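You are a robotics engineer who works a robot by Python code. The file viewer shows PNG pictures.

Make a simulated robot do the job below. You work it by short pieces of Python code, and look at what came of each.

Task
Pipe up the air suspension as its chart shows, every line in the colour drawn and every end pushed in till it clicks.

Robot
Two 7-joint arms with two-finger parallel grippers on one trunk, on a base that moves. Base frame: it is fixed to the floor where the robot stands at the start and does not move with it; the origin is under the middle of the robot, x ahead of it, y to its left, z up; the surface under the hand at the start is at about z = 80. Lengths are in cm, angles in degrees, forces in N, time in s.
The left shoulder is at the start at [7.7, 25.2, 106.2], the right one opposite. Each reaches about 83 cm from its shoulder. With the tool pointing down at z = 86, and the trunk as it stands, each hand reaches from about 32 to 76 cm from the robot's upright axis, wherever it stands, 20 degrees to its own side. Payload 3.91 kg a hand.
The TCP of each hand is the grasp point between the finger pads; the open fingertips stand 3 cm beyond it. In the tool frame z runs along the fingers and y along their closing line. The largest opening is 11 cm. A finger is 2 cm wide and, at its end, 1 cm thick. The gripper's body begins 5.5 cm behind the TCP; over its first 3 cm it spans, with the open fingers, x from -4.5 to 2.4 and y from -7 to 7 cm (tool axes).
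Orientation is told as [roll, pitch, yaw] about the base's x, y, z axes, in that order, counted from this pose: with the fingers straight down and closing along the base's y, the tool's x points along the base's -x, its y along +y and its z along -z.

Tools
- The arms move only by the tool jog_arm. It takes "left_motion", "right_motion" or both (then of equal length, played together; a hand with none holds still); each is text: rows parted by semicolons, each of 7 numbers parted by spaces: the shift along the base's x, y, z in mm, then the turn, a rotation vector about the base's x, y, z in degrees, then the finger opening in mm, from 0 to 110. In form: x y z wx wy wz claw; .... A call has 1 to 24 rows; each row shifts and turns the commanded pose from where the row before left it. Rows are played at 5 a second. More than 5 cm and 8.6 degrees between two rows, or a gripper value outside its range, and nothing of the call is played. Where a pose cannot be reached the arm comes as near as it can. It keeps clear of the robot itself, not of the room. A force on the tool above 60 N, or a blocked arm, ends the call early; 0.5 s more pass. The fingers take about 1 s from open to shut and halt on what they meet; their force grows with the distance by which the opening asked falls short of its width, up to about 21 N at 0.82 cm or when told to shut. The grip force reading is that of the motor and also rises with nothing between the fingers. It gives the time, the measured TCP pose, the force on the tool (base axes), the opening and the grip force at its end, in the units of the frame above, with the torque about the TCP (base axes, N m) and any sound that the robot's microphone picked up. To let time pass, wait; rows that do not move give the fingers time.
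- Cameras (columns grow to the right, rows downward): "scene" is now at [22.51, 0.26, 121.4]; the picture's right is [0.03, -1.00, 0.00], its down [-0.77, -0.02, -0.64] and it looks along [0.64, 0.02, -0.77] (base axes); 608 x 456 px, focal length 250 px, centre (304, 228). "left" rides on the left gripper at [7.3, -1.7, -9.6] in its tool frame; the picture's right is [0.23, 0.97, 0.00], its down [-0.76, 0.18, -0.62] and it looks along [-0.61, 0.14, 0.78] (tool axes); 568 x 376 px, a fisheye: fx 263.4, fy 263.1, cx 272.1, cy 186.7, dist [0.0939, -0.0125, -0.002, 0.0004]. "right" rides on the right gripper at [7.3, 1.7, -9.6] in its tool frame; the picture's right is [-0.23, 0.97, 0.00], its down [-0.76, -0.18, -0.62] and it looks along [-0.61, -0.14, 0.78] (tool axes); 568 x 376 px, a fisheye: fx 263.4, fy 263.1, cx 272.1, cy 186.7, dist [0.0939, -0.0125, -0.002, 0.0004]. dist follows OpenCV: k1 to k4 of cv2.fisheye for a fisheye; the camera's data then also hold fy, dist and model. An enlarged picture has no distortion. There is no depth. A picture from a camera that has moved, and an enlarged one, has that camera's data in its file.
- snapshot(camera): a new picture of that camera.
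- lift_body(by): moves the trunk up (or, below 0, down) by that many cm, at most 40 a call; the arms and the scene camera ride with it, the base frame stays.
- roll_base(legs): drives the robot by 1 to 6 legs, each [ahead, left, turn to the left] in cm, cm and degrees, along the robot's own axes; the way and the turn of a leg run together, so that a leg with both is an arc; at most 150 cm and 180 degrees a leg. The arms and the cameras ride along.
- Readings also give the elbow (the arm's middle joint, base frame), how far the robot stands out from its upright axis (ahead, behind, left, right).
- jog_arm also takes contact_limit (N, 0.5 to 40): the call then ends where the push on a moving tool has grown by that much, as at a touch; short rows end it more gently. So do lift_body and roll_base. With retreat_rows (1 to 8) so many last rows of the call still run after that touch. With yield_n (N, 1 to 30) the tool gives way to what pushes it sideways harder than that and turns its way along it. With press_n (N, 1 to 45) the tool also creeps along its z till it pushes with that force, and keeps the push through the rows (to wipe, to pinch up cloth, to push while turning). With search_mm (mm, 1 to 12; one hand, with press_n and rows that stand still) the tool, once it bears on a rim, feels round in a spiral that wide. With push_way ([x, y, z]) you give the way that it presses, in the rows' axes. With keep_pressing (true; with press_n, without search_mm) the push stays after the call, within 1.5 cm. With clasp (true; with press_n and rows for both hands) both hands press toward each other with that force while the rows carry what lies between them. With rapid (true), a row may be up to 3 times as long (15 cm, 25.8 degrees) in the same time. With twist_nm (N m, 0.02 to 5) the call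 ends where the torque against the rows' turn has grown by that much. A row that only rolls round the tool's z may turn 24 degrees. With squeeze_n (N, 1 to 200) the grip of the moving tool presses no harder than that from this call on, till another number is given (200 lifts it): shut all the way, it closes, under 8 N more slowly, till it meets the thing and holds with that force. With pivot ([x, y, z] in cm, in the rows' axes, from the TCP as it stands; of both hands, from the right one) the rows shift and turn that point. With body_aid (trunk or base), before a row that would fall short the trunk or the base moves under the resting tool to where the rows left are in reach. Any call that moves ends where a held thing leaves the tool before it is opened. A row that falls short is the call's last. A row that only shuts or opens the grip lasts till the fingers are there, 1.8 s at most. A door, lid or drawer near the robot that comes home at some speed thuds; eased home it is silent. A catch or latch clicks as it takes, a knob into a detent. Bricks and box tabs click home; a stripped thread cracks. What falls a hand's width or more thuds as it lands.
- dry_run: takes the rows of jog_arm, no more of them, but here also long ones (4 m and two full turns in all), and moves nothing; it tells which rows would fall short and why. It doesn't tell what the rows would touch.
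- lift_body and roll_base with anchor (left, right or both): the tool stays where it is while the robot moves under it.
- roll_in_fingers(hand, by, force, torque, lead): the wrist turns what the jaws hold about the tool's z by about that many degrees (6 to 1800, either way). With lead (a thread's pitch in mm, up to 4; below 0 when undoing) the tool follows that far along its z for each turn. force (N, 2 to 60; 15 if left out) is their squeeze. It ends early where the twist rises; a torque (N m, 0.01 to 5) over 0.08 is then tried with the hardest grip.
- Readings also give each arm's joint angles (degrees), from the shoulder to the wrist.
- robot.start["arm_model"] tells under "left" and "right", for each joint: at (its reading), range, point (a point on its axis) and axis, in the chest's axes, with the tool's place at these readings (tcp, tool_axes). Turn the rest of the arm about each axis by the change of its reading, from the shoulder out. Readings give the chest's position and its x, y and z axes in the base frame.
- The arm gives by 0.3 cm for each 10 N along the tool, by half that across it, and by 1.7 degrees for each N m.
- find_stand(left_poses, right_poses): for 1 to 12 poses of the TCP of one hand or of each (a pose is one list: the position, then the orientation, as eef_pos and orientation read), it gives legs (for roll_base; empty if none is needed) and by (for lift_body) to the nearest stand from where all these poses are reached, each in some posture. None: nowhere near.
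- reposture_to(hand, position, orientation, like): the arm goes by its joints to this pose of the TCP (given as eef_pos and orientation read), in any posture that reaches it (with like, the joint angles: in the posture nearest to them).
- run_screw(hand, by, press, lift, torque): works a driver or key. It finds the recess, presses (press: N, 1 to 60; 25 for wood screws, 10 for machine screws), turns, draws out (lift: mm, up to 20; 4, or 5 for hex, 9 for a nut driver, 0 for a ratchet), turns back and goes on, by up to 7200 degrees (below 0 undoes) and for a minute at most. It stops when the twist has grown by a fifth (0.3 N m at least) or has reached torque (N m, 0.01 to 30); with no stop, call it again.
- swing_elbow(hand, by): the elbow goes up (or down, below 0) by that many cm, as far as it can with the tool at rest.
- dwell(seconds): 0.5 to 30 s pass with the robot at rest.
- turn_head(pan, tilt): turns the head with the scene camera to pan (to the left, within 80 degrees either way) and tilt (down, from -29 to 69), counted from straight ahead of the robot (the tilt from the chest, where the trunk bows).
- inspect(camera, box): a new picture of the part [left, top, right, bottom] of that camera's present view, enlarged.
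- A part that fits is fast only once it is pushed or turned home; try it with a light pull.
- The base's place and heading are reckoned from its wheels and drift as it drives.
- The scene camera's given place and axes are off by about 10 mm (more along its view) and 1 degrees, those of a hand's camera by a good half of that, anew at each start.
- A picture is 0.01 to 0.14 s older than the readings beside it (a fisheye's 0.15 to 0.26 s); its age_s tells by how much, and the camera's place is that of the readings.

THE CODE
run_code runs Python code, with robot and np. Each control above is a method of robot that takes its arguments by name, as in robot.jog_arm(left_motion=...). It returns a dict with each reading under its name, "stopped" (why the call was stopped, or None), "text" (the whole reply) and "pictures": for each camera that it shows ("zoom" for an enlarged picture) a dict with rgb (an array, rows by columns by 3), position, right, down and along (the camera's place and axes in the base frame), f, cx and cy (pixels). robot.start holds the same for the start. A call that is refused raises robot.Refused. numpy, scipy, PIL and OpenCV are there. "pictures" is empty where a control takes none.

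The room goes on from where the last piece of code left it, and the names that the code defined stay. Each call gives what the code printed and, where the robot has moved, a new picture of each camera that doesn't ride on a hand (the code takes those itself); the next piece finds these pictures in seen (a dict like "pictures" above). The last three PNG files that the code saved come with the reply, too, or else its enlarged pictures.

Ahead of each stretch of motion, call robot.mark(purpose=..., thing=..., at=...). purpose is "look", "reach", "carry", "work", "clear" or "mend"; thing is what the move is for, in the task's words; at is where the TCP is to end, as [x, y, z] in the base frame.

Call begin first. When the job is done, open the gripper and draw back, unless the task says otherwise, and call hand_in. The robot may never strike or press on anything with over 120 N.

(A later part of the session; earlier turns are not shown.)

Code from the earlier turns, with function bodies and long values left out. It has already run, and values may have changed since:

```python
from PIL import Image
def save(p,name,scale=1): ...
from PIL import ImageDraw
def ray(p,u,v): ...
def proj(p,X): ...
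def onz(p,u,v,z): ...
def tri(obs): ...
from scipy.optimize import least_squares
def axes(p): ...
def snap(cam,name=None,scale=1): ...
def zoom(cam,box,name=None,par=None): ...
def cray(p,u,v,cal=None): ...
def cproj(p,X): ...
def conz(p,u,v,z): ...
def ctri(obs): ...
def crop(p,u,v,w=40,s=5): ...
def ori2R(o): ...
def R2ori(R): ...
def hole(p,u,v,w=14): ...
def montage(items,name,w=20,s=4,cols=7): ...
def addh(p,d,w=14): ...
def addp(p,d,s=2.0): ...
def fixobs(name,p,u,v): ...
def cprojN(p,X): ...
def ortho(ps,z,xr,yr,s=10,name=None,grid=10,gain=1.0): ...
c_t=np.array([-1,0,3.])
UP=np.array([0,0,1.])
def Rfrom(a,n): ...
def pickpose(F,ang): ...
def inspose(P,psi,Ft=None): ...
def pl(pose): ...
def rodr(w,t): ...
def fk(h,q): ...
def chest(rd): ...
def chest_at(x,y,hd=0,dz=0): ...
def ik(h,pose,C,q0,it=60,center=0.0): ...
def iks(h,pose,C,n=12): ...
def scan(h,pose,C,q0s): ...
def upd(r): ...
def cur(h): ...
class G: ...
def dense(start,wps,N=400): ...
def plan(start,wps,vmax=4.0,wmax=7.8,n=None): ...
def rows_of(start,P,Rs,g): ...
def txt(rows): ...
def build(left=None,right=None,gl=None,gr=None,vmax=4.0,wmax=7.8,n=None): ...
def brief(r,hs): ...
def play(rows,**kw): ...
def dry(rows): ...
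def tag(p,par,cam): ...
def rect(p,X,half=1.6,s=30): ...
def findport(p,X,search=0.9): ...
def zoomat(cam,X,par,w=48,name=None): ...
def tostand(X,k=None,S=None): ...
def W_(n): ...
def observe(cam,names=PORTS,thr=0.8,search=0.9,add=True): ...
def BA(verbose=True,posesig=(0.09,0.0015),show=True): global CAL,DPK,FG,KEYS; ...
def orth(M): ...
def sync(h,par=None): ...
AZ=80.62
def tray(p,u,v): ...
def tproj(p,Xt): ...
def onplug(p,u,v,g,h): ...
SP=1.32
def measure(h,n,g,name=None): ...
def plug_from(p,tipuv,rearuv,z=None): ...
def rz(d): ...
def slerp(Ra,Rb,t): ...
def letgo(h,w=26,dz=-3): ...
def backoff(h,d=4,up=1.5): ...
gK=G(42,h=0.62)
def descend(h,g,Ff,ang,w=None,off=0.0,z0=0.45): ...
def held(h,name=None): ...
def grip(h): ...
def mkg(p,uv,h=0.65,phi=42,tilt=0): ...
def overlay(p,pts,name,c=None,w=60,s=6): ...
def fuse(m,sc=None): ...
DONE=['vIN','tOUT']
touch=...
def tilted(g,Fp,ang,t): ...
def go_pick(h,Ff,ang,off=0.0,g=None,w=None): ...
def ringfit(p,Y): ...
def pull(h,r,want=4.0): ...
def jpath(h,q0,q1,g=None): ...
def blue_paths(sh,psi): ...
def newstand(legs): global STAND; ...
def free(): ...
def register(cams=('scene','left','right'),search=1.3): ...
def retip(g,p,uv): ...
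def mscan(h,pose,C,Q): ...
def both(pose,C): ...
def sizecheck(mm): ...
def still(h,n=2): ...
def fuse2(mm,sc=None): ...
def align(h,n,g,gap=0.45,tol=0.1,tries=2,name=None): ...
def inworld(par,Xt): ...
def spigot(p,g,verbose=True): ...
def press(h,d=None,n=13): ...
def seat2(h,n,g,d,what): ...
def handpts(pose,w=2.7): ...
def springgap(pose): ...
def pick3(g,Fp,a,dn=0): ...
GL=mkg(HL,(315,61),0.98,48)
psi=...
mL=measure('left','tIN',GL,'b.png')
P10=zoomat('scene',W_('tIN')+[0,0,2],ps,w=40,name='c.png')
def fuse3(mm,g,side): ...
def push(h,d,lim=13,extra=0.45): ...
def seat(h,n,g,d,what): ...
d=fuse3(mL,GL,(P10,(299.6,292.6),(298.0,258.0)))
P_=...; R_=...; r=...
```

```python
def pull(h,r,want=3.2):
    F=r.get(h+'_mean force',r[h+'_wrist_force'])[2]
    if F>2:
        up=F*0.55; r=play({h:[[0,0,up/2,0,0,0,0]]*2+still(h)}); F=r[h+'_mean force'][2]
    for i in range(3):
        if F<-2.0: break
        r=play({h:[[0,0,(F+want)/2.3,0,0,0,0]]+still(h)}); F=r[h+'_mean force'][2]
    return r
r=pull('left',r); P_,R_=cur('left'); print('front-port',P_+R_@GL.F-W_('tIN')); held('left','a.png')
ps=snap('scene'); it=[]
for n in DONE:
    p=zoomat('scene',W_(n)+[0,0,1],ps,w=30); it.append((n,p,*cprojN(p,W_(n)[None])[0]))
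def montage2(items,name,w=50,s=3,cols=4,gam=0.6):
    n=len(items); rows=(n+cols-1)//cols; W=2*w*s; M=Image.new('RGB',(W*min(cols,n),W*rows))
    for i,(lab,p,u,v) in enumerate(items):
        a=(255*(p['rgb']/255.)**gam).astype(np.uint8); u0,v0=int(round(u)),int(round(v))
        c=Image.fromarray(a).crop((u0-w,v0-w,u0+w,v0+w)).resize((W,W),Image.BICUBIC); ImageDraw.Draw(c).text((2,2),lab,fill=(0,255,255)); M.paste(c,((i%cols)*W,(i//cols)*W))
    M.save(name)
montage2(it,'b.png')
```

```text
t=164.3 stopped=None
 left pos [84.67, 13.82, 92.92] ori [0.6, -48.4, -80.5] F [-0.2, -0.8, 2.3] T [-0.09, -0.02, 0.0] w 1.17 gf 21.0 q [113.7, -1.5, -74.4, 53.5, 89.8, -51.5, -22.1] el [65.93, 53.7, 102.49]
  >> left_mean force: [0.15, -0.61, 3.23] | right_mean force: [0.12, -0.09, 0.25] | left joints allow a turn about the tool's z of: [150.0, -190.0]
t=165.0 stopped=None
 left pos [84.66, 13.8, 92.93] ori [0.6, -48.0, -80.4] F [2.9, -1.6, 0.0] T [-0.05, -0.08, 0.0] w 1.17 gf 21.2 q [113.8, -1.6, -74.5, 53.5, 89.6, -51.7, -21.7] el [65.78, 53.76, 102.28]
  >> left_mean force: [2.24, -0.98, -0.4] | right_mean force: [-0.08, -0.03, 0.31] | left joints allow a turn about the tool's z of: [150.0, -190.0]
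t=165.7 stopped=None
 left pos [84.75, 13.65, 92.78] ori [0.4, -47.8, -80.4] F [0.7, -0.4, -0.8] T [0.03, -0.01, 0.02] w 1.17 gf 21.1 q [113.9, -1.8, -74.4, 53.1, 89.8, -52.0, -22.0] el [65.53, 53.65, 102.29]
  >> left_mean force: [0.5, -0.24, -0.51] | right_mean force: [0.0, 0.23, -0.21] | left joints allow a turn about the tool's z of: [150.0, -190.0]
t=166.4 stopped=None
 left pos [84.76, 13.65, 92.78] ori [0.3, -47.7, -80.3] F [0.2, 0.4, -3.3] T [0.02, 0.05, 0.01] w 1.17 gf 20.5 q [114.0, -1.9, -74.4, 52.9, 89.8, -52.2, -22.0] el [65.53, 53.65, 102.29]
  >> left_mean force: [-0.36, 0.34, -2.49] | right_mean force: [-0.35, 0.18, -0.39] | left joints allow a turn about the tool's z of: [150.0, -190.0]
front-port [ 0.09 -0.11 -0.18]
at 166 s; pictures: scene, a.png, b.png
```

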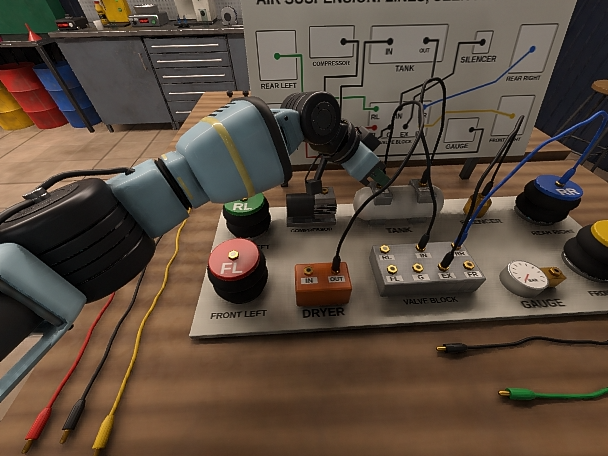

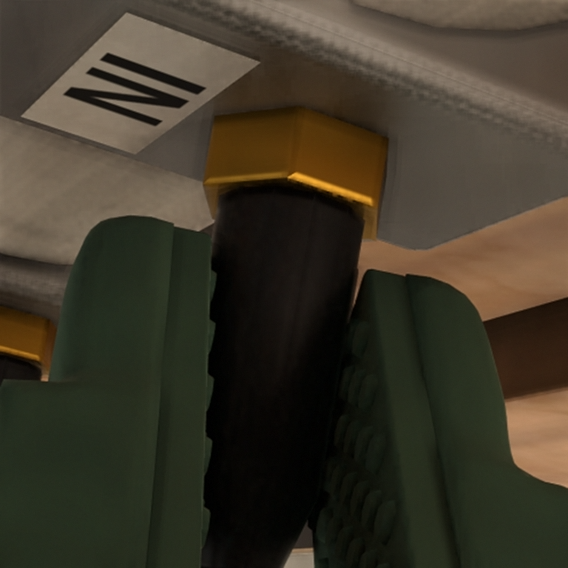

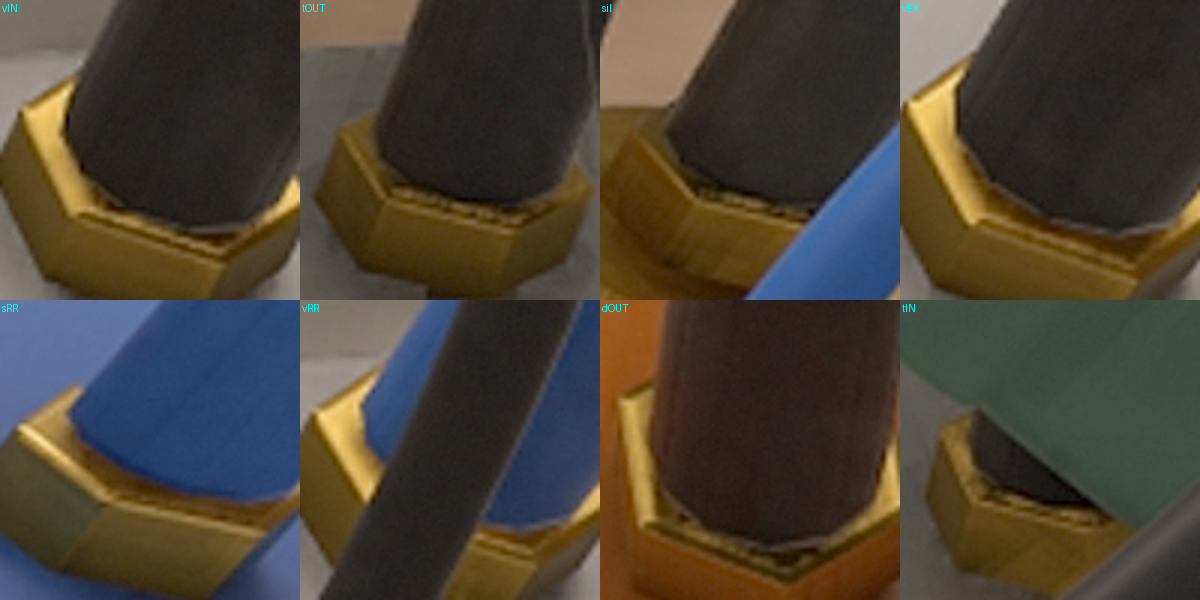

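```python
robot.mark(purpose='clear',thing='black line at tank IN',at=pl(backoff('left'))[:3]); letgo('left',w=27,dz=-1)
bl=backoff('left',5,2)
F0=np.array([54.6,63.9,AZ]); hov=gK.pick(F0,175,5.5)
wl=[bl,(np.array([82,40,102.]),slerp(bl[1],hov[1],0.25)),(np.array([66,60,99.]),slerp(bl[1],hov[1],0.7)),hov]
rows=build(left=wl); rows['left']+=still('left')
if dry(build(left=wl+[gK.pick(F0,175)])):
    robot.mark(purpose='reach',thing='outer black line',at=pl(gK.pick(F0,175))[:3]); play(rows)
    par=sync('left'); P1=zoomat('left',F0+[0.8,0,0],par,w=60,name='a.png')
```

```text
t=167.1 stopped=None
 left pos [84.63, 13.88, 92.94] ori [0.1, -48.1, -79.8] F [0.4, 0.0, -0.2] T [-0.02, -0.01, 0.02] w 2.68 gf 0.1 q [113.8, -1.4, -74.4, 53.8, 89.5, -51.8, -21.2] el [65.56, 53.67, 102.76]
  >> left joints allow a turn about the tool's z of: [150.0, -190.0]
dry 22 rows: every row is in reach
t=171.7 stopped=None
 left pos [57.74, 63.62, 88.17] ori [-0.1, 48.0, -5.0] F [-0.2, 0.5, -0.1] T [0.01, -0.02, -0.01] w 2.68 gf 0.0 q [118.3, 64.2, -95.2, 117.6, 126.2, -107.4, 62.9] el [55.62, 88.09, 105.14]
  >> left_mean force: [-0.11, 0.44, -0.11] | right_mean force: [-0.04, 0.37, 0.12] | left joints allow a turn about the tool's z of: [240.0, -110.0]
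at 172 s; pictures: scene, a.png
```

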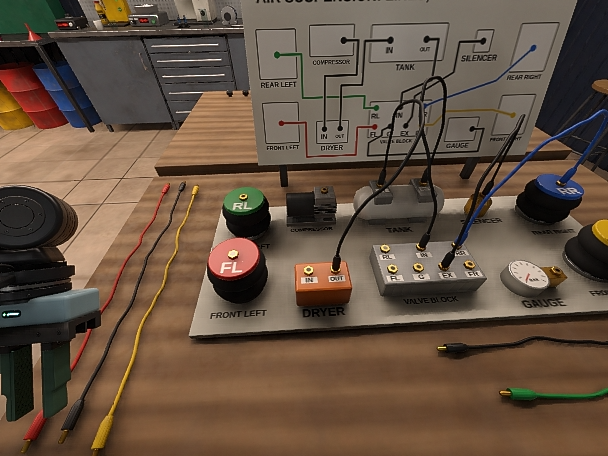

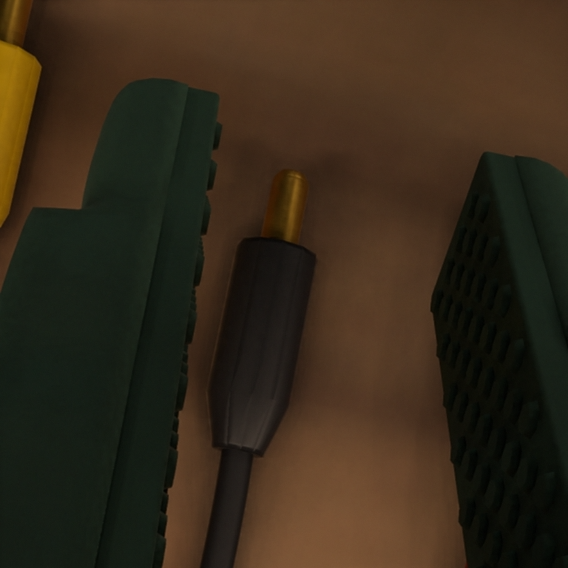

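```python
Ff,ang=plug_from(P1,(293,172),(238,449)); print(Ff,ang)
def go_pick(h,Ff,ang,off=0.0,g=None,w=None):
    g=g or gK
    tgt=g.pick(Ff,ang,0.45); tgt=(tgt[0]+off*tgt[1][:,1],tgt[1])
    rows=build(vmax=2.5,**{h:[(tgt[0]+2*UP,tgt[1]),tgt],'g'+h[0]:w})
    if not dry(rows): return None
    play(rows); z=touch(h); held(h,'b.png')
    if z<80.2:
        play({h:[[0,0,0.3,0,0,0,0],[0,0,0,0,0,0,0]]}); return held(h,'a.png')
HL=go_pick('left',Ff,ang)
```

```text
len 4.45
[54.75 63.68 80.62] 173.21810477858995
dry 4 rows: every row is in reach
t=172.9 stopped=None
 left pos [57.79, 63.42, 83.39] ori [-0.1, 48.3, -7.1] F [-0.4, 0.2, 0.4] T [0.01, 0.0, -0.01] w 2.68 gf 0.1 q [112.8, 62.0, -97.1, 115.4, 119.9, -104.4, 58.8] el [56.38, 87.66, 102.9]
  >> left joints allow a turn about the tool's z of: [230.0, -120.0]
t=175.0 stopped=stopped in row 8 (left hand): the force on the tool changed by as much as was asked; the commanded pose now lies on the row's line, as far along as the tool got
 left pos [57.96, 63.42, 82.63] ori [-0.2, 48.1, -7.1] F [-0.3, 0.5, -0.6] T [0.04, 0.02, 0.01] w 2.68 gf 0.1 q [112.1, 61.8, -97.2, 114.9, 119.1, -104.1, 58.2] el [56.67, 87.54, 102.98]
  >> left joints allow a turn about the tool's z of: [230.0, -120.0] | stopped in row 8 (left hand): the force on the tool changed by as much as was asked; the commanded pose now lies on the row's line, as far along as the tool got
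corner [56.41 63.6  79.88]
t=175.7 stopped=None
 left pos [57.91, 63.39, 82.83] ori [-0.2, 48.1, -7.1] F [-1.0, 0.4, -0.1] T [-0.01, 0.01, -0.01] w 1.16 gf 21.1 q [112.1, 61.7, -97.2, 114.9, 119.2, -104.0, 58.4] el [56.7, 87.34, 102.78]
  >> left joints allow a turn about the tool's z of: [230.0, -120.0]
at 176 s; pictures: scene, b.png, a.png
```

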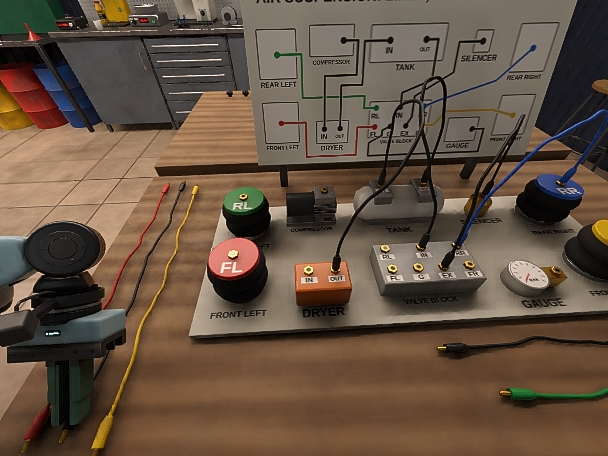

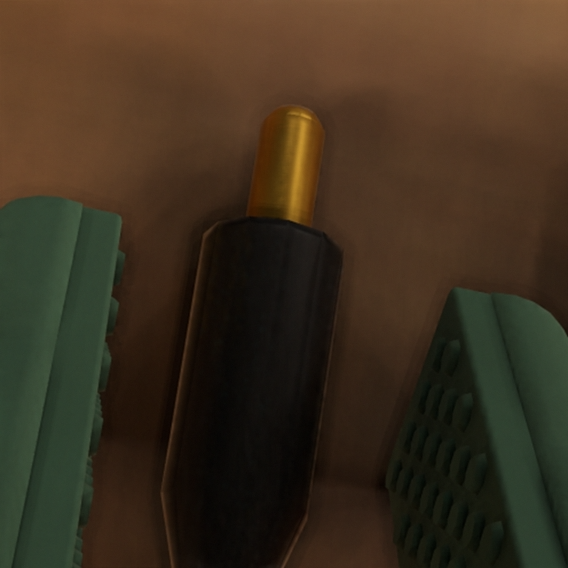

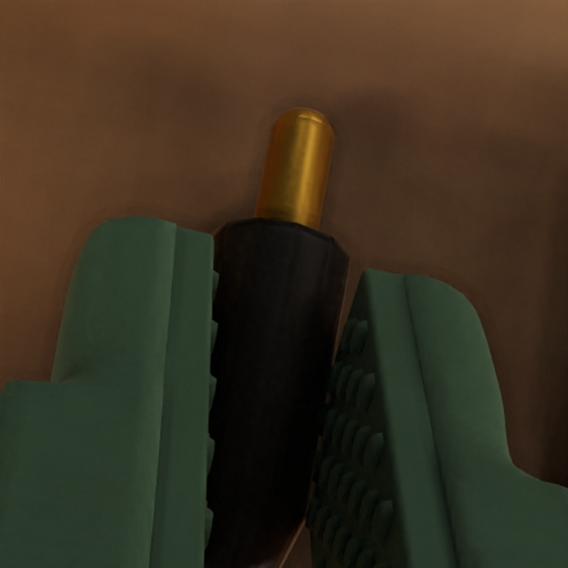

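```python
GL=mkg(HL,(305,110),0.73)
PL_,RL_=cur('left'); psi=-25; preL=GL.ins(W_('dIN'),psi,SP+0.9)
wl=[(PL_+[1.5,-0.3,5],slerp(RL_,preL[1],0.1)),(np.array([63,54,98.]),slerp(RL_,preL[1],0.6)),(np.array([64.5,38,98.]),slerp(RL_,preL[1],0.93)),(preL[0]+[-0.4,0.7,2],preL[1]),preL]
rows=build(left=wl); rows['left']+=still('left')
if dry(build(left=wl+[GL.ins(W_('dIN'),psi,-0.8)])):
    robot.mark(purpose='carry',thing='black line to dryer IN',at=pl(GL.ins(W_('dIN'),psi))[:3])
    play(rows)
    mL=measure('left','dIN',GL,'b.png'); print(fuse2(mL))
    pr=snap('right'); Q2=zoomat('right',W_('dIN')+[0,0,1.5],pr,w=40); overlay(Q2,[mL[0],W_('dIN')],'a.png',w=50,s=6)
```

```text
tip tool [1.56 0.05 4.76] along 3.02
dry 16 rows: every row is in reach
t=179.4 stopped=None
 left pos [66.83, 31.05, 92.36] ori [-0.5, -42.0, -24.6] F [-0.6, 0.0, 0.0] T [0.0, -0.01, 0.0] w 1.16 gf 21.3 q [128.6, 18.0, -94.8, 126.7, 51.2, -87.7, 96.7] el [67.0, 64.85, 109.44]
  >> left_mean force: [-0.07, -0.11, -0.57] | right_mean force: [0.49, 0.26, -0.2] | left joints allow a turn about the tool's z of: [290.0, -110.0]
score 0.87 tip [68.67 30.17 87.74] map [68.73 30.27 86.79] onz [68.82 30.13 86.79] nearest [68.73 30.16 86.85] axis [-0. -0. -1.]
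size cue -0.07 72 [ 0.03 -0.01 -0.87]
origin 162 186 scale 6
at 179 s; pictures: scene, b.png, a.png
```

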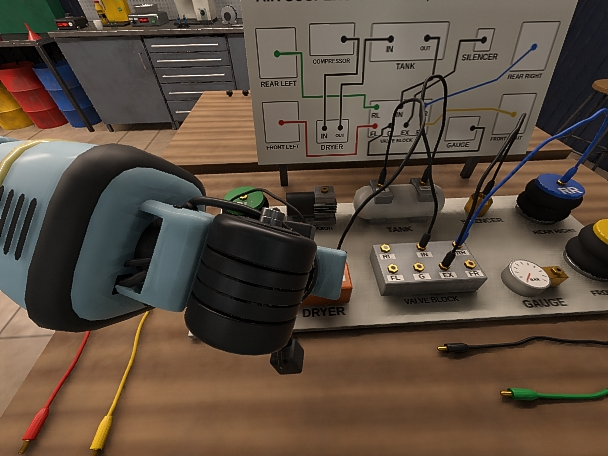

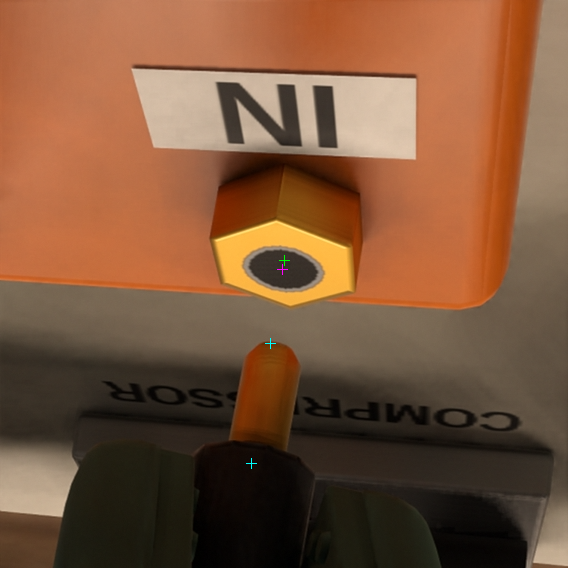

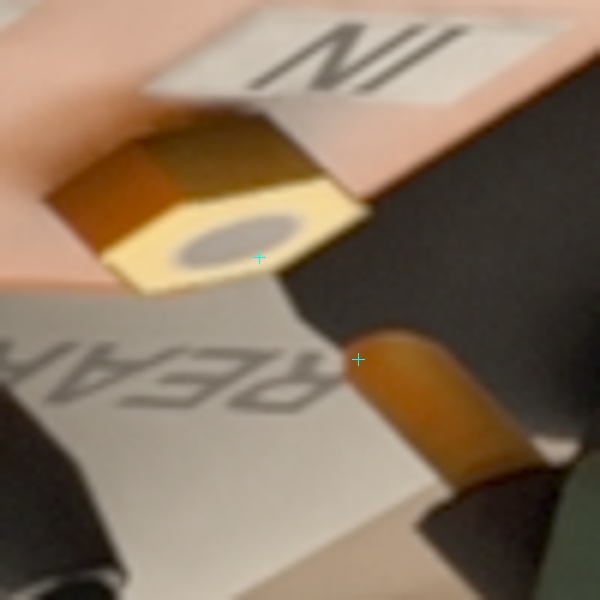

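```python
def ov(o,s,x,y): return (o[0]+x/s-.5,o[1]+y/s-.5)
d=fuse3(mL,GL,(Q2,ov((162,186),6,239,241),ov((162,186),6,378,346))); print(d)
P_,R_=cur('left'); robot.mark(purpose='work',thing='black line into dryer IN',at=[round(float(x),1) for x in P_+d-UP*SP])
r=push('left',d,extra=-0.25)
log=[]
def gapnow(h,n,g):
    P_,R_=cur(h); return (P_+R_@g.F-W_(n))[2]
if not r['stopped']:
    for i in range(7):
        r=play({'left':[[0,0,-1.6,0,0,0,0]]+still('left')}); Q=held('left'); log.append(('%d F%.1f %s'%(i,r['left_mean force'][2],'SNAP' if 'snap' in r['text'] else ''),Q,295,190))
        print('gap',round(gapnow('left','dIN',GL),2))
        if r['left_mean force'][2]>13: break
    montage2(log,'a.png',w=100,s=1,cols=7,gam=0.8)
else: held('left','a.png')
```

```text
tip depth change -0.07
[ 0.18 -0.06 -0.97]
t=181.9 stopped=None
 left pos [66.9, 31.13, 90.63] ori [-0.7, -42.5, -24.4] F [-1.9, -0.7, 8.7] T [-0.12, -0.09, -0.03] w 1.16 gf 20.8 q [127.4, 18.1, -97.9, 126.6, 47.8, -85.9, 98.1] el [67.2, 64.57, 108.45]
  >> left joints allow a turn about the tool's z of: [300.0, -120.0]
t=182.5 stopped=None
 left pos [66.89, 31.13, 90.58] ori [-0.7, -42.6, -24.5] F [-2.7, -1.0, 10.6] T [-0.15, -0.09, -0.03] w 1.16 gf 21.0 q [127.3, 18.0, -98.0, 126.6, 47.5, -86.0, 98.2] el [67.2, 64.57, 108.45]
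  >> left_mean force: [-2.47, -0.26, 10.21] | right_mean force: [-0.18, 0.23, 0.08] | left joints allow a turn about the tool's z of: [300.0, -120.0]
gap 0.58
t=183.4 stopped=None
 left pos [66.92, 31.05, 90.13] ori [-0.7, -42.6, -24.7] F [-2.9, -0.4, 8.3] T [-0.11, -0.09, -0.05] w 1.16 gf 20.5 q [127.1, 18.0, -98.2, 126.6, 47.2, -85.9, 98.3] el [67.04, 64.85, 108.5]
  >> left_mean force: [-1.86, -0.75, 10.65] | right_mean force: [-0.09, 0.05, 0.02] | left joints allow a turn about the tool's z of: [300.0, -120.0]
gap 0.13
t=184.0 stopped=None
 left pos [66.8, 31.1, 90.16] ori [-0.9, -42.3, -24.6] F [-3.7, -2.8, 9.0] T [-0.11, -0.04, -0.06] w 1.16 gf 21.0 q [126.9, 18.2, -98.3, 126.6, 47.1, -85.6, 98.1] el [67.22, 64.78, 108.29]
  >> left_mean force: [-3.42, -1.0, 8.73] | right_mean force: [-0.22, 0.15, 0.04] | left joints allow a turn about the tool's z of: [300.0, -140.0] | heard: snap
gap 0.15
t=184.7 stopped=None
 left pos [66.9, 31.23, 89.97] ori [-0.7, -42.6, -24.7] F [-2.2, -0.4, 10.5] T [-0.17, -0.1, -0.04] w 1.16 gf 20.6 q [126.8, 18.0, -98.4, 126.6, 46.7, -85.9, 98.4] el [67.03, 64.71, 108.6]
  >> left_mean force: [-2.65, -0.69, 10.43] | right_mean force: [0.01, -0.11, 0.15] | left joints allow a turn about the tool's z of: [300.0, -150.0]
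gap -0.03
t=185.4 stopped=None
 left pos [66.89, 31.23, 89.96] ori [-0.8, -42.7, -24.5] F [-3.0, -0.4, 12.5] T [-0.11, -0.19, -0.05] w 1.16 gf 21.0 q [126.7, 18.0, -98.5, 126.7, 46.5, -86.0, 98.5] el [67.08, 64.87, 108.24]
  >> left_mean force: [-2.43, -0.04, 12.51] | right_mean force: [0.02, 0.12, 0.33] | left joints allow a turn about the tool's z of: [300.0, -150.0]
gap -0.04
t=186.1 stopped=None
 left pos [66.87, 31.24, 89.94] ori [-0.6, -43.1, -24.6] F [-2.3, 0.1, 18.3] T [-0.15, -0.32, 0.0] w 1.16 gf 20.9 q [126.6, 18.0, -98.6, 126.8, 45.9, -86.1, 98.8] el [67.08, 64.87, 108.24]
  >> left_mean force: [-2.53, 0.01, 17.52] | right_mean force: [0.15, -0.17, -0.19] | left joints allow a turn about the tool's z of: [300.0, -150.0]
gap -0.04
at 186 s; pictures: scene, a.png
```

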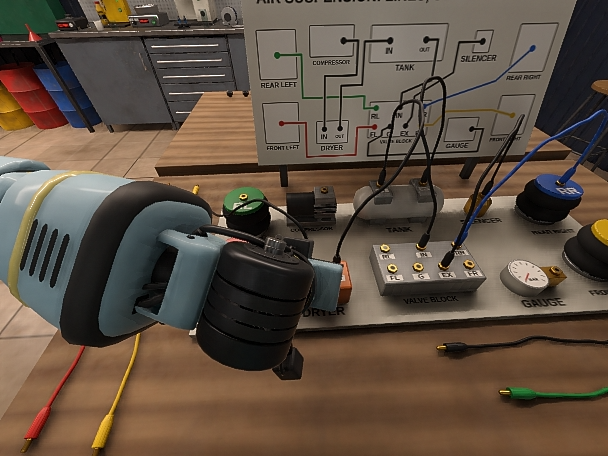

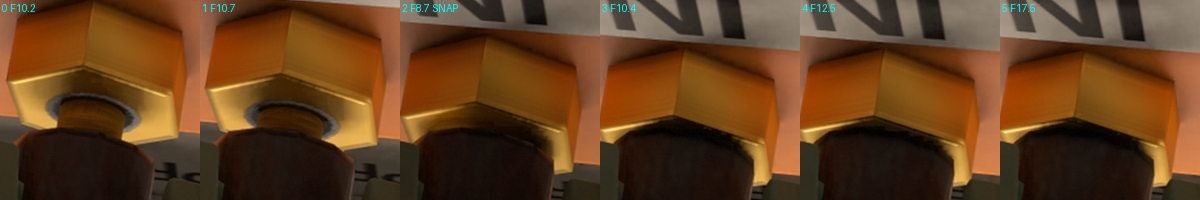

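```python
def pull(h,r,want=3.5):
    F=r.get(h+'_mean force',r[h+'_wrist_force'])[2]
    up=max(F,0)*0.62+1.2; r=play({h:[[0,0,up/3,0,0,0,0]]*3+still(h)}); F=r[h+'_mean force'][2]
    for i in range(2):
        if F<-2.0: break
        r=play({h:[[0,0,(F+want)/1.9,0,0,0,0]]+still(h)}); F=r[h+'_mean force'][2]
    return r
r=pull('left',r); held('left','a.png')
if r['left_mean force'][2]<-1.8:
    DONE.append('dIN')
    robot.mark(purpose='clear',thing='black line at dryer IN',at=pl(backoff('left'))[:3]); letgo('left',w=27,dz=-1.5)
    bl=backoff('left',4,2)
    wl=[bl,(np.array([62,51,101.]),ori2R([0,-22,-52])),(np.array([77,66,100.]),ori2R([0,0,-98]))]
    rows=build(left=wl); rows['left']+=still('left')
    if dry(rows):
        robot.mark(purpose='reach',thing='outer black line, far end',at=[99,53,83]); play(rows)
        par=snap('left','c.png',1.5); E2=zoomat('left',[101,54,AZ],par,name='b.png')
        ps=snap('scene'); E1=zoomat('scene',[101,54,AZ],ps,w=40,name='d.png')
```

```text
t=187.2 stopped=None
 left pos [66.87, 31.06, 90.1] ori [-0.7, -41.6, -24.6] F [-2.2, -1.7, -5.4] T [-0.11, 0.14, -0.05] w 1.16 gf 20.8 q [126.8, 18.1, -97.8, 126.2, 48.1, -85.8, 97.6] el [67.08, 64.82, 108.45]
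  >> left_mean force: [-1.01, -2.91, -5.85] | right_mean force: [-0.13, -0.16, -0.27] | left joints allow a turn about the tool's z of: [300.0, -120.0]
t=187.7 stopped=None
 left pos [66.94, 31.17, 90.21] ori [0.0, -41.8, -25.1] F [1.2, -0.5, 0.3] T [0.0, -0.02, -0.01] w 2.72 gf 0.0 q [127.0, 18.0, -97.7, 126.4, 48.1, -86.3, 97.4] el [67.39, 64.72, 108.47]
  >> left joints allow a turn about the tool's z of: [300.0, -120.0]
dry 17 rows: every row is in reach
t=191.2 stopped=None
 left pos [77.01, 66.02, 99.71] ori [0.2, -0.1, -97.9] F [-0.6, 0.8, 0.9] T [0.02, 0.01, 0.04] w 2.72 gf 0.1 q [132.0, 61.7, -81.1, 102.1, 98.5, -105.8, -45.8] el [56.55, 87.63, 109.66]
  >> left_mean force: [0.54, 0.18, -0.17] | right_mean force: [0.0, -0.23, 0.16] | left joints allow a turn about the tool's z of: [120.0, -220.0]
at 191 s; pictures: scene, c.png, b.png, d.png
```

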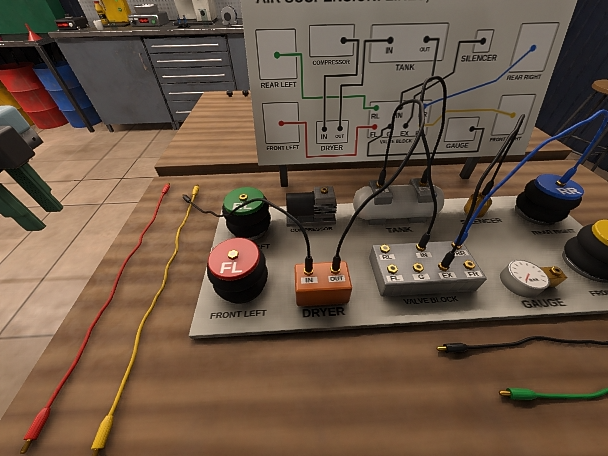

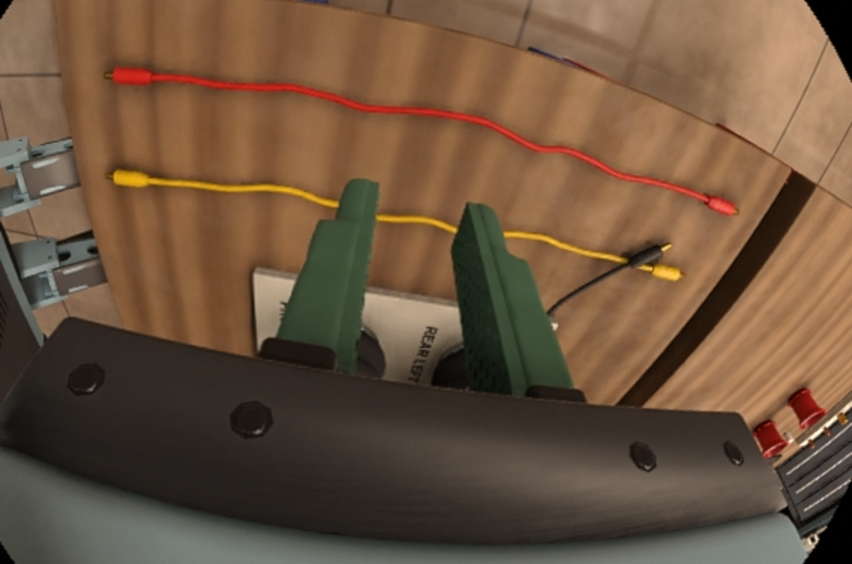

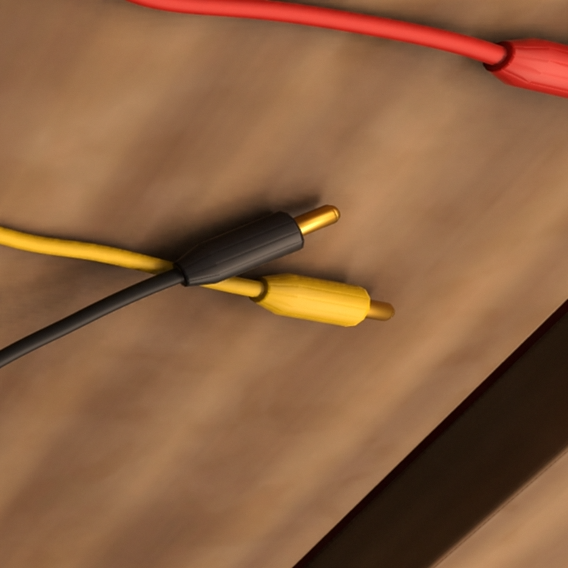

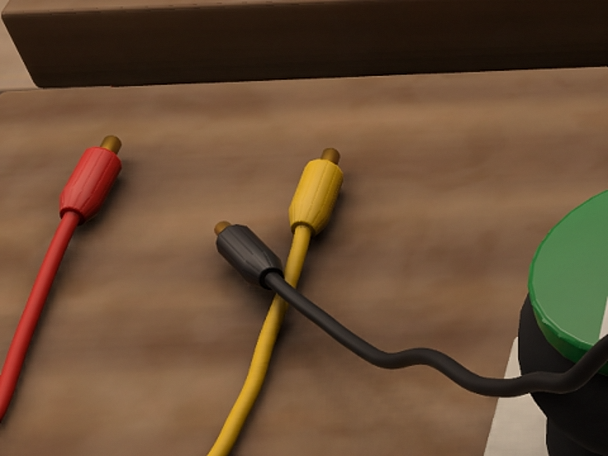

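View /workdir/runs/start0/a.png

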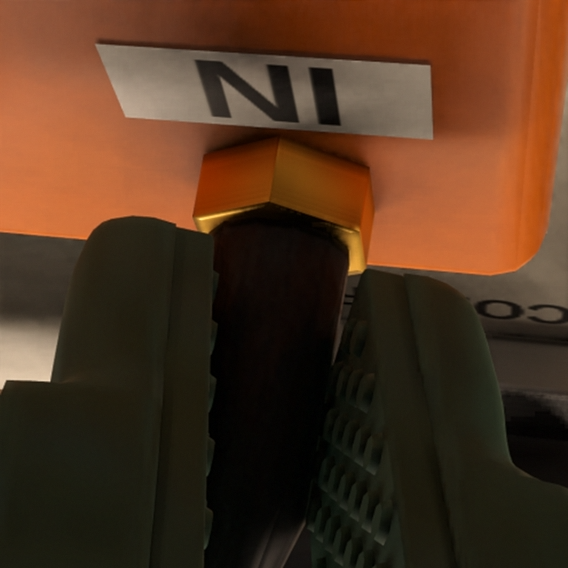

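```python
T_=ctri([(E2,337,212),(E1,221,228)]); B_=ctri([(E2,181,273),(E1,273,280)]); print(T_,B_)
aK=T_[0]-B_[0]; print(np.linalg.norm(aK)); aK/=np.linalg.norm(aK); print('heading',np.degrees(np.arctan2(aK[1],aK[0])),'tilt',np.degrees(np.arcsin(-aK[2])))
Ff=T_[0]-SP*aK
yl=[conz(E2,u,v,z) for u,v,z in ((60,250,80.2),(150,265,80.25),(230,286,80.45),(260,291,80.55),(360,307,80.55))]; print(np.array(yl))
gf=G(48,h=0.62,d=1.75); tg=pick3(gf,Ff,aK); print(springgap(tg),pl(tg))
for y in (-2.2,-1.1,-0.6,0.6,1.1,2.2): print(y,tg[0]+tg[1]@[-1,y,3],tg[0]+tg[1]@[1,y,3])
```

```text
(array([101.96,  56.92,  80.52]), array([0.13, 0.13])) (array([98.22, 54.6 , 80.86]), array([0.09, 0.09]))
4.4066517515487496
heading 31.878791442493124 tilt 4.452662224799753
[[ 94.82  54.6   80.2 ]
 [ 97.75  54.34  80.25]
 [100.39  53.93  80.45]
 [101.32  53.89  80.55]
 [104.72  53.58  80.55]]
{'sFL': np.float64(10.1), 'sRL': np.float64(3.1), 'sFR': np.float64(65.3), 'sRR': np.float64(63.6), 'table': np.float64(4.8)} [98.44, 54.73, 83.13, 0.0, 37.55, -148.12]
-2.2 [98.15 57.15 80.14] [99.5  57.98 81.36]
-1.1 [98.73 56.21 80.14] [100.08  57.05  81.36]
-0.6 [99.   55.79 80.14] [100.34  56.63  81.36]
0.6 [99.63 54.77 80.14] [100.98  55.61  81.36]
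1.1 [99.9  54.35 80.14] [101.24  55.18  81.36]
2.2 [100.48  53.41  80.14] [101.82  54.25  81.36]
at 191 s; pictures: none, as the robot has not moved
```

```python
PL_,RL_=cur('left'); hovF=(tg[0]+UP*4.5,tg[1])
wl=[(np.array([92,60,95.]),slerp(RL_,tg[1],0.72)),hovF]
rows=build(left=wl,gl=24); rows['left']+=still('left',1)+[[0,0,0,0,0,0,24]]
for r_ in rows['left'][-2:]: r_[6]=24
if dry(build(left=wl+[tg])):
    play(rows); par=sync('left'); P1=zoomat('left',Ff-0.8*aK,par,w=60,name='a.png')
```

```text
dry 11 rows: every row is in reach
t=193.8 stopped=None
 left pos [98.55, 54.71, 87.93] ori [0.2, 37.4, -147.9] F [0.2, 0.1, -0.4] T [-0.02, 0.03, 0.01] w 2.44 gf 0.0 q [123.3, 26.9, -98.2, 66.6, 56.3, -79.4, -92.6] el [66.47, 69.94, 106.41]
  >> left_mean force: [0.97, -0.17, -0.05] | right_mean force: [0.06, -0.07, -0.15] | left joints allow a turn about the tool's z of: [80.0, -320.0]
at 194 s; pictures: scene, a.png
```

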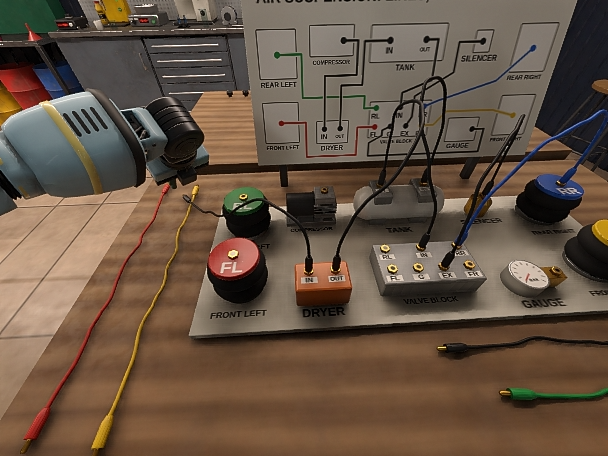

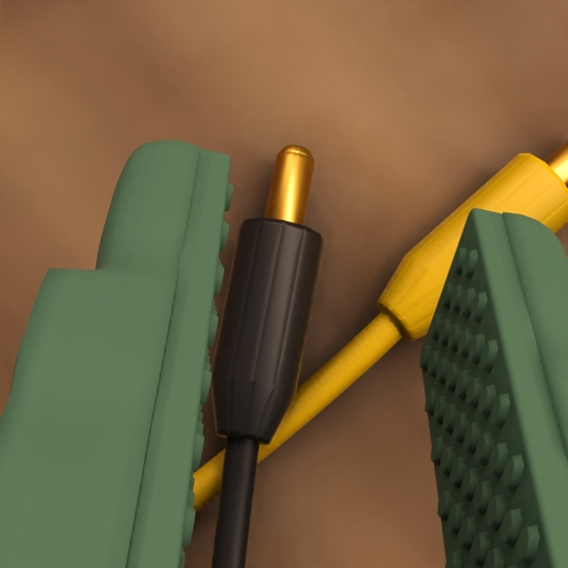

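```python
T3=ctri([(E2,337,212),(E1,221,228),(P1,296,147)]); B3=ctri([(E2,181,273),(E1,273,280),(P1,243,436)]); print(T3,B3)
Tp=conz(P1,296,147,T3[0][2]); Bp=conz(P1,243,436,B3[0][2]); aK=(Tp-Bp); print(np.linalg.norm(aK)); aK/=np.linalg.norm(aK); Ff=Tp-SP*aK; print(Ff,aK)
tg=pick3(gf,Ff,aK); cz=(tg[0]+tg[1]@c_t)[2]; y=tg[1][:,1]
p1=tg[0]+UP*(80.85-cz)
robot.mark(purpose='work',thing='slide black plug off yellow line',at=[round(float(x),1) for x in p1-2.2*y])
rows=build(left=[(p1+UP*1.5,tg[1]),(p1-0.2*y,tg[1])],vmax=2.5)
rows['left']+=[list(-y*5)+[0,0,0,24]]*4+still('left')
play(rows); P_,R_=cur('left'); print('corner',P_+R_@c_t)
par=sync('left'); P1=zoom('left',[200,95,370,265],'a.png',par)
```

```text
(array([101.92,  57.01,  80.56]), array([0.16, 0.15, 0.16])) (array([98.16, 54.69, 80.91]), array([0.13, 0.12, 0.15]))
4.466274931829256
[100.8   56.49  80.66] [ 0.85  0.52 -0.08]
t=195.6 stopped=None
 left pos [97.31, 56.94, 83.81] ori [0.0, 37.6, -148.3] F [-0.6, 1.4, -0.2] T [-0.01, 0.04, 0.01] w 2.46 gf 0.0 q [119.7, 31.1, -99.1, 71.8, 52.9, -77.2, -89.4] el [66.17, 72.22, 104.69]
  >> left_mean force: [-0.17, 0.42, 0.13] | right_mean force: [-0.5, 0.04, 0.08] | left joints allow a turn about the tool's z of: [90.0, -330.0]
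corner [98.19 57.49 80.82]
at 196 s; pictures: scene, a.png
```

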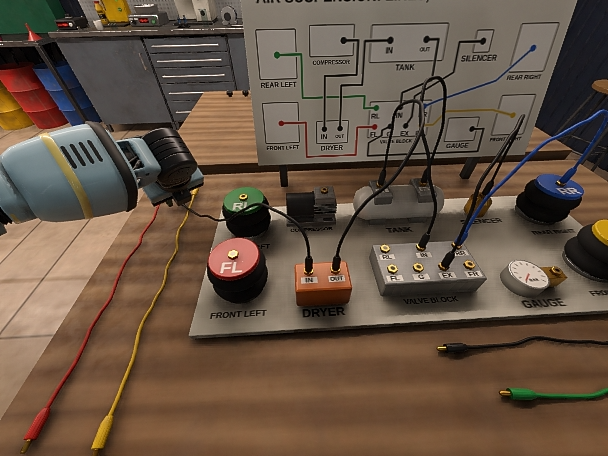

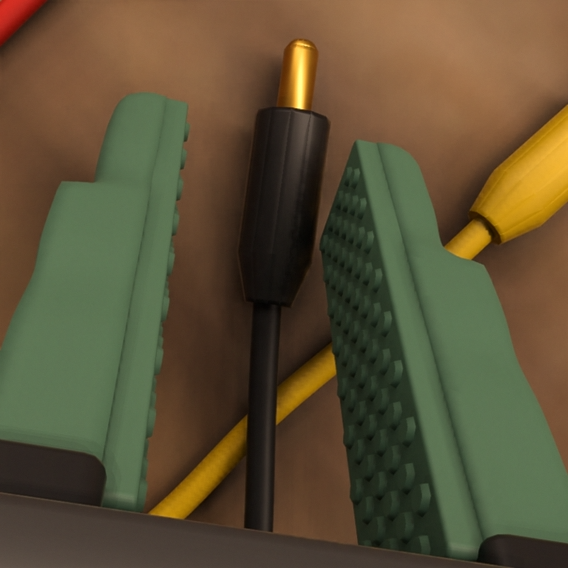

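```python
Tp=conz(P1,301,42,80.52); Bp=conz(P1,267,301,80.72); aK=(Tp-Bp); print(np.linalg.norm(aK)); aK/=np.linalg.norm(aK); Ff=Tp-SP*aK; print(Ff,aK,np.degrees(np.arctan2(aK[1],aK[0])))
gf=G(48,h=0.62,d=1.8); tg=pick3(gf,Ff,aK); cz=(tg[0]+tg[1]@c_t)[2]; p1=tg[0]+UP*(80.4-cz)-0.1*tg[1][:,1]
robot.mark(purpose='reach',thing='outer black line, far end',at=pl(tg)[:3])
play(build(left=[(p1,tg[1])],n=2)); z=touch('left'); held('left','b.png')
if z<80.2: play({'left':[[0,0,0.3,0,0,0,0],[0,0,0,0,0,0,0]]}); HL=held('left','a.png')
```

```text
4.4569330853120235
[99.99 58.01 80.58] [ 0.83  0.56 -0.04] 34.0853811574298
t=196.4 stopped=None
 left pos [97.6, 56.35, 83.49] ori [0.1, 39.2, -145.9] F [0.4, 0.2, -1.0] T [0.0, -0.02, 0.01] w 2.46 gf 0.0 q [119.0, 28.9, -99.5, 69.4, 51.2, -77.9, -86.7] el [66.33, 70.89, 104.08]
  >> left joints allow a turn about the tool's z of: [90.0, -320.0]
t=198.1 stopped=stopped in row 6 (left hand): the force on the tool changed by as much as was asked; the commanded pose now lies on the row's line, as far along as the tool got
 left pos [97.65, 56.46, 82.87] ori [0.1, 39.2, -145.9] F [-0.6, 0.6, -0.7] T [-0.03, 0.02, 0.02] w 2.44 gf 0.0 q [118.6, 29.1, -99.5, 69.5, 50.9, -77.6, -86.6] el [66.37, 71.21, 104.04]
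  >> left joints allow a turn about the tool's z of: [90.0, -320.0] | stopped in row 6 (left hand): the force on the tool changed by as much as was asked; the commanded pose now lies on the row's line, as far along as the tool got
corner [98.58 57.08 79.91]
t=198.9 stopped=None
 left pos [97.65, 56.47, 82.87] ori [0.1, 39.2, -145.9] F [-0.1, 0.5, -0.8] T [0.02, -0.02, -0.05] w 1.12 gf 21.4 q [118.6, 29.1, -99.5, 69.5, 50.9, -77.6, -86.6] el [66.37, 71.21, 104.04]
  >> left joints allow a turn about the tool's z of: [90.0, -320.0]
at 199 s; pictures: scene, b.png, a.png
```

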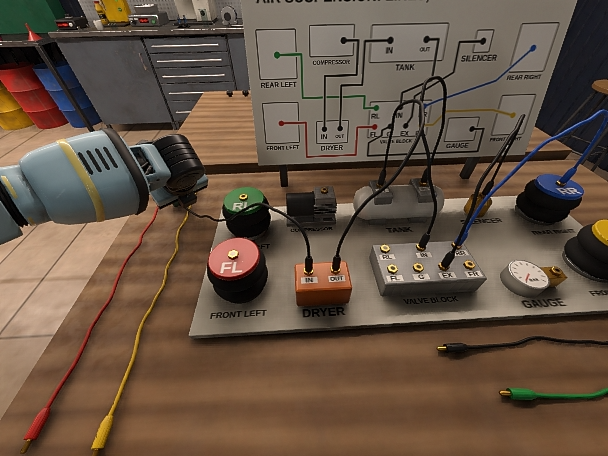

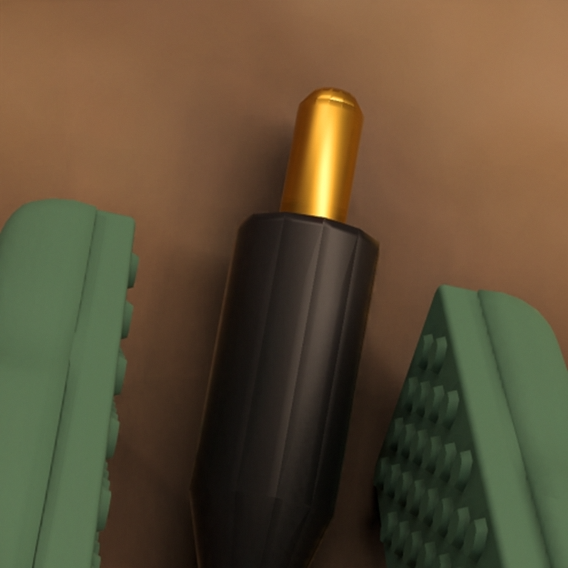

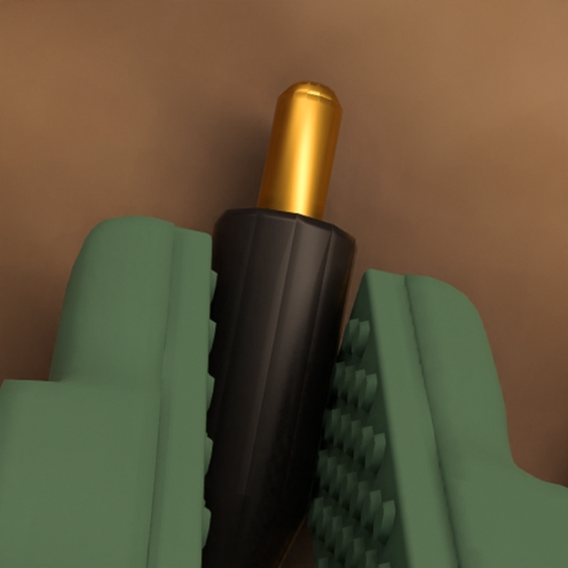

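```python
GL=mkg(HL,(312,85),0.8,48)
PL_,RL_=cur('left'); psi=-58; preL=GL.ins(W_('comp'),psi,SP+0.9); print(springgap(GL.ins(W_('comp'),psi)))
wl=[(PL_+[-1.5,-0.5,6],slerp(RL_,preL[1],0.1)),(np.array([91,48,99.]),slerp(RL_,preL[1],0.5)),(np.array([87,35,101.]),slerp(RL_,preL[1],0.85)),(preL[0]+[-0.3,1.5,3],preL[1]),preL]
rows=build(left=wl); rows['left']+=still('left')
if dry(build(left=wl+[GL.ins(W_('comp'),psi,-0.8)])):
    robot.mark(purpose='carry',thing='black line to compressor',at=pl(GL.ins(W_('comp'),psi))[:3])
    play(rows)
    mL=measure('left','comp',GL,'b.png'); print(fuse2(mL))
    ps=snap('scene'); P10=zoomat('scene',W_('comp')+[0,0,2],ps,w=40); overlay(P10,[mL[0],W_('comp')],'a.png',w=60,s=5)
```

```text
tip tool [1.88 0.02 4.52] along 3.15
{'sFL': np.float64(2.7), 'sRL': np.float64(1.6), 'sFR': np.float64(43.9), 'sRR': np.float64(43.3), 'table': np.float64(10.6)}
dry 19 rows: every row is in reach
t=203.0 stopped=None
 left pos [85.53, 25.28, 94.12] ori [0.1, -47.7, -58.2] F [-0.4, -0.5, -0.3] T [0.0, 0.0, 0.03] w 1.12 gf 21.2 q [109.0, 18.0, -69.5, 85.3, 62.4, -58.8, 17.3] el [66.7, 64.98, 99.95]
  >> left_mean force: [-0.2, -0.25, -0.12] | right_mean force: [0.23, 0.38, -0.24] | left joints allow a turn about the tool's z of: [200.0, -190.0]
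score 0.87 tip [86.63 23.48 89.78] map [86.52 23.49 88.78] onz [86.6  23.35 88.78] nearest [86.52 23.45 88.85] axis [-0.    0.01 -1.  ]
size cue 0.14 72 [-0.07 -0.08 -0.97]
origin 245 215 scale 5
at 203 s; pictures: scene, b.png, a.png
```

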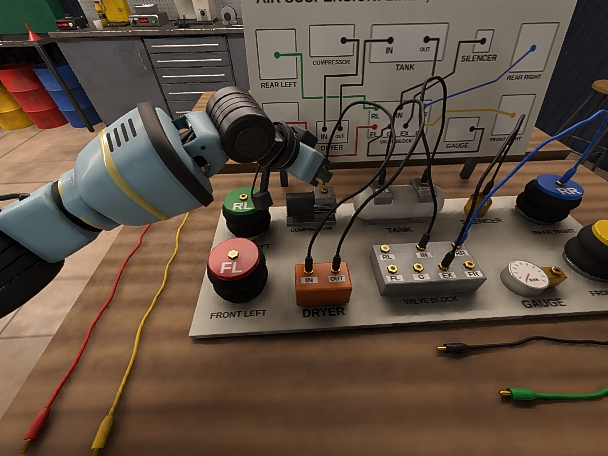

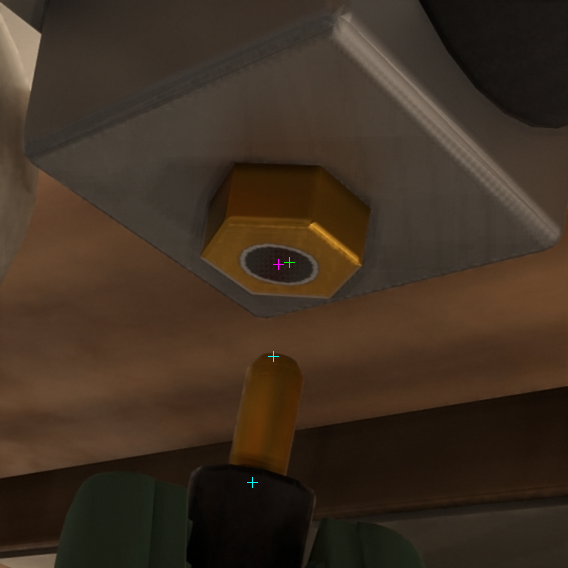

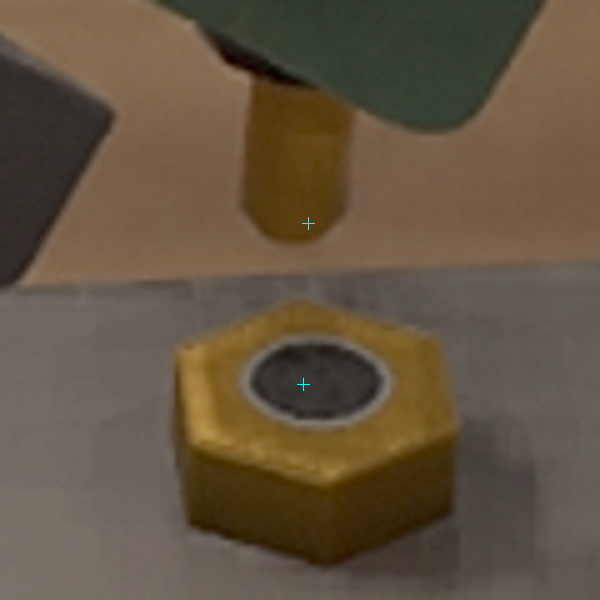

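```python
def pull(h,r,want=3.5):
    F=r.get(h+'_mean force',r[h+'_wrist_force'])[2]
    up=max(F,0)*0.6+(1.0 if F>3 else 1.9); k=3 if up>5 else 1
    r=play({h:[[0,0,up/k,0,0,0,0]]*k+still(h)}); F=r[h+'_mean force'][2]
    for i in range(2):
        if F<-2.0: break
        r=play({h:[[0,0,(F+want)/1.9,0,0,0,0]]+still(h)}); F=r[h+'_mean force'][2]
    return r
def seat(h,n,g,d,what):
    P_,R_=cur(h); robot.mark(purpose='work',thing=what,at=[round(float(x),1) for x in P_+d-UP*SP])
    r=push(h,d,lim=14,extra=1.15); ok='heard: snap' in r['text'] or 'heard: click' in r['text']
    P_,R_=cur(h); print('front-port',P_+R_@g.F-W_(n))
    if ok:
        r=pull(h,r); P_,R_=cur(h); print('front-port',P_+R_@g.F-W_(n))
        ok=r[h+'_mean force'][2]<-2.0
        if ok: DONE.append(n)
    print(n,'HOLDS' if ok else 'NOT CONFIRMED'); return ok
d=fuse3(mL,GL,(P10,ov((245,215),5,318,381),ov((245,215),5,293,228))); print(d)
ok=seat('left','comp',GL,d,'black line into compressor'); held('left','a.png');
```

```text
tip depth change -0.11
[ 0.   -0.17 -1.02]
t=207.1 stopped=stopped in row 17 (left hand): the force on the tool changed by as much as was asked; the commanded pose now lies on the row's line, as far along as the tool got
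 left pos [85.36, 25.31, 91.77] ori [0.3, -48.2, -58.1] F [0.9, 2.4, 2.5] T [-0.03, -0.05, 0.04] w 1.12 gf 21.2 q [107.0, 18.3, -71.2, 85.6, 60.2, -56.0, 18.2] el [66.44, 65.24, 98.54]
  >> left joints allow a turn about the tool's z of: [200.0, -190.0] | heard: snap | stopped in row 17 (left hand): the force on the tool changed by as much as was asked; the commanded pose now lies on the row's line, as far along as the tool got
front-port [-0.1   0.12 -0.06]
t=207.9 stopped=None
 left pos [85.41, 25.27, 91.81] ori [-0.2, -47.3, -57.6] F [0.3, 3.1, -5.6] T [0.08, -0.01, 0.02] w 1.12 gf 21.4 q [107.3, 18.0, -71.1, 85.0, 61.0, -56.8, 18.0] el [66.34, 65.03, 99.06]
  >> left_mean force: [0.62, 1.95, -3.87] | right_mean force: [0.18, 0.14, -0.28] | left joints allow a turn about the tool's z of: [200.0, -190.0]
front-port [-0.08  0.11 -0.05]
comp HOLDS
at 208 s; pictures: scene, a.png
```

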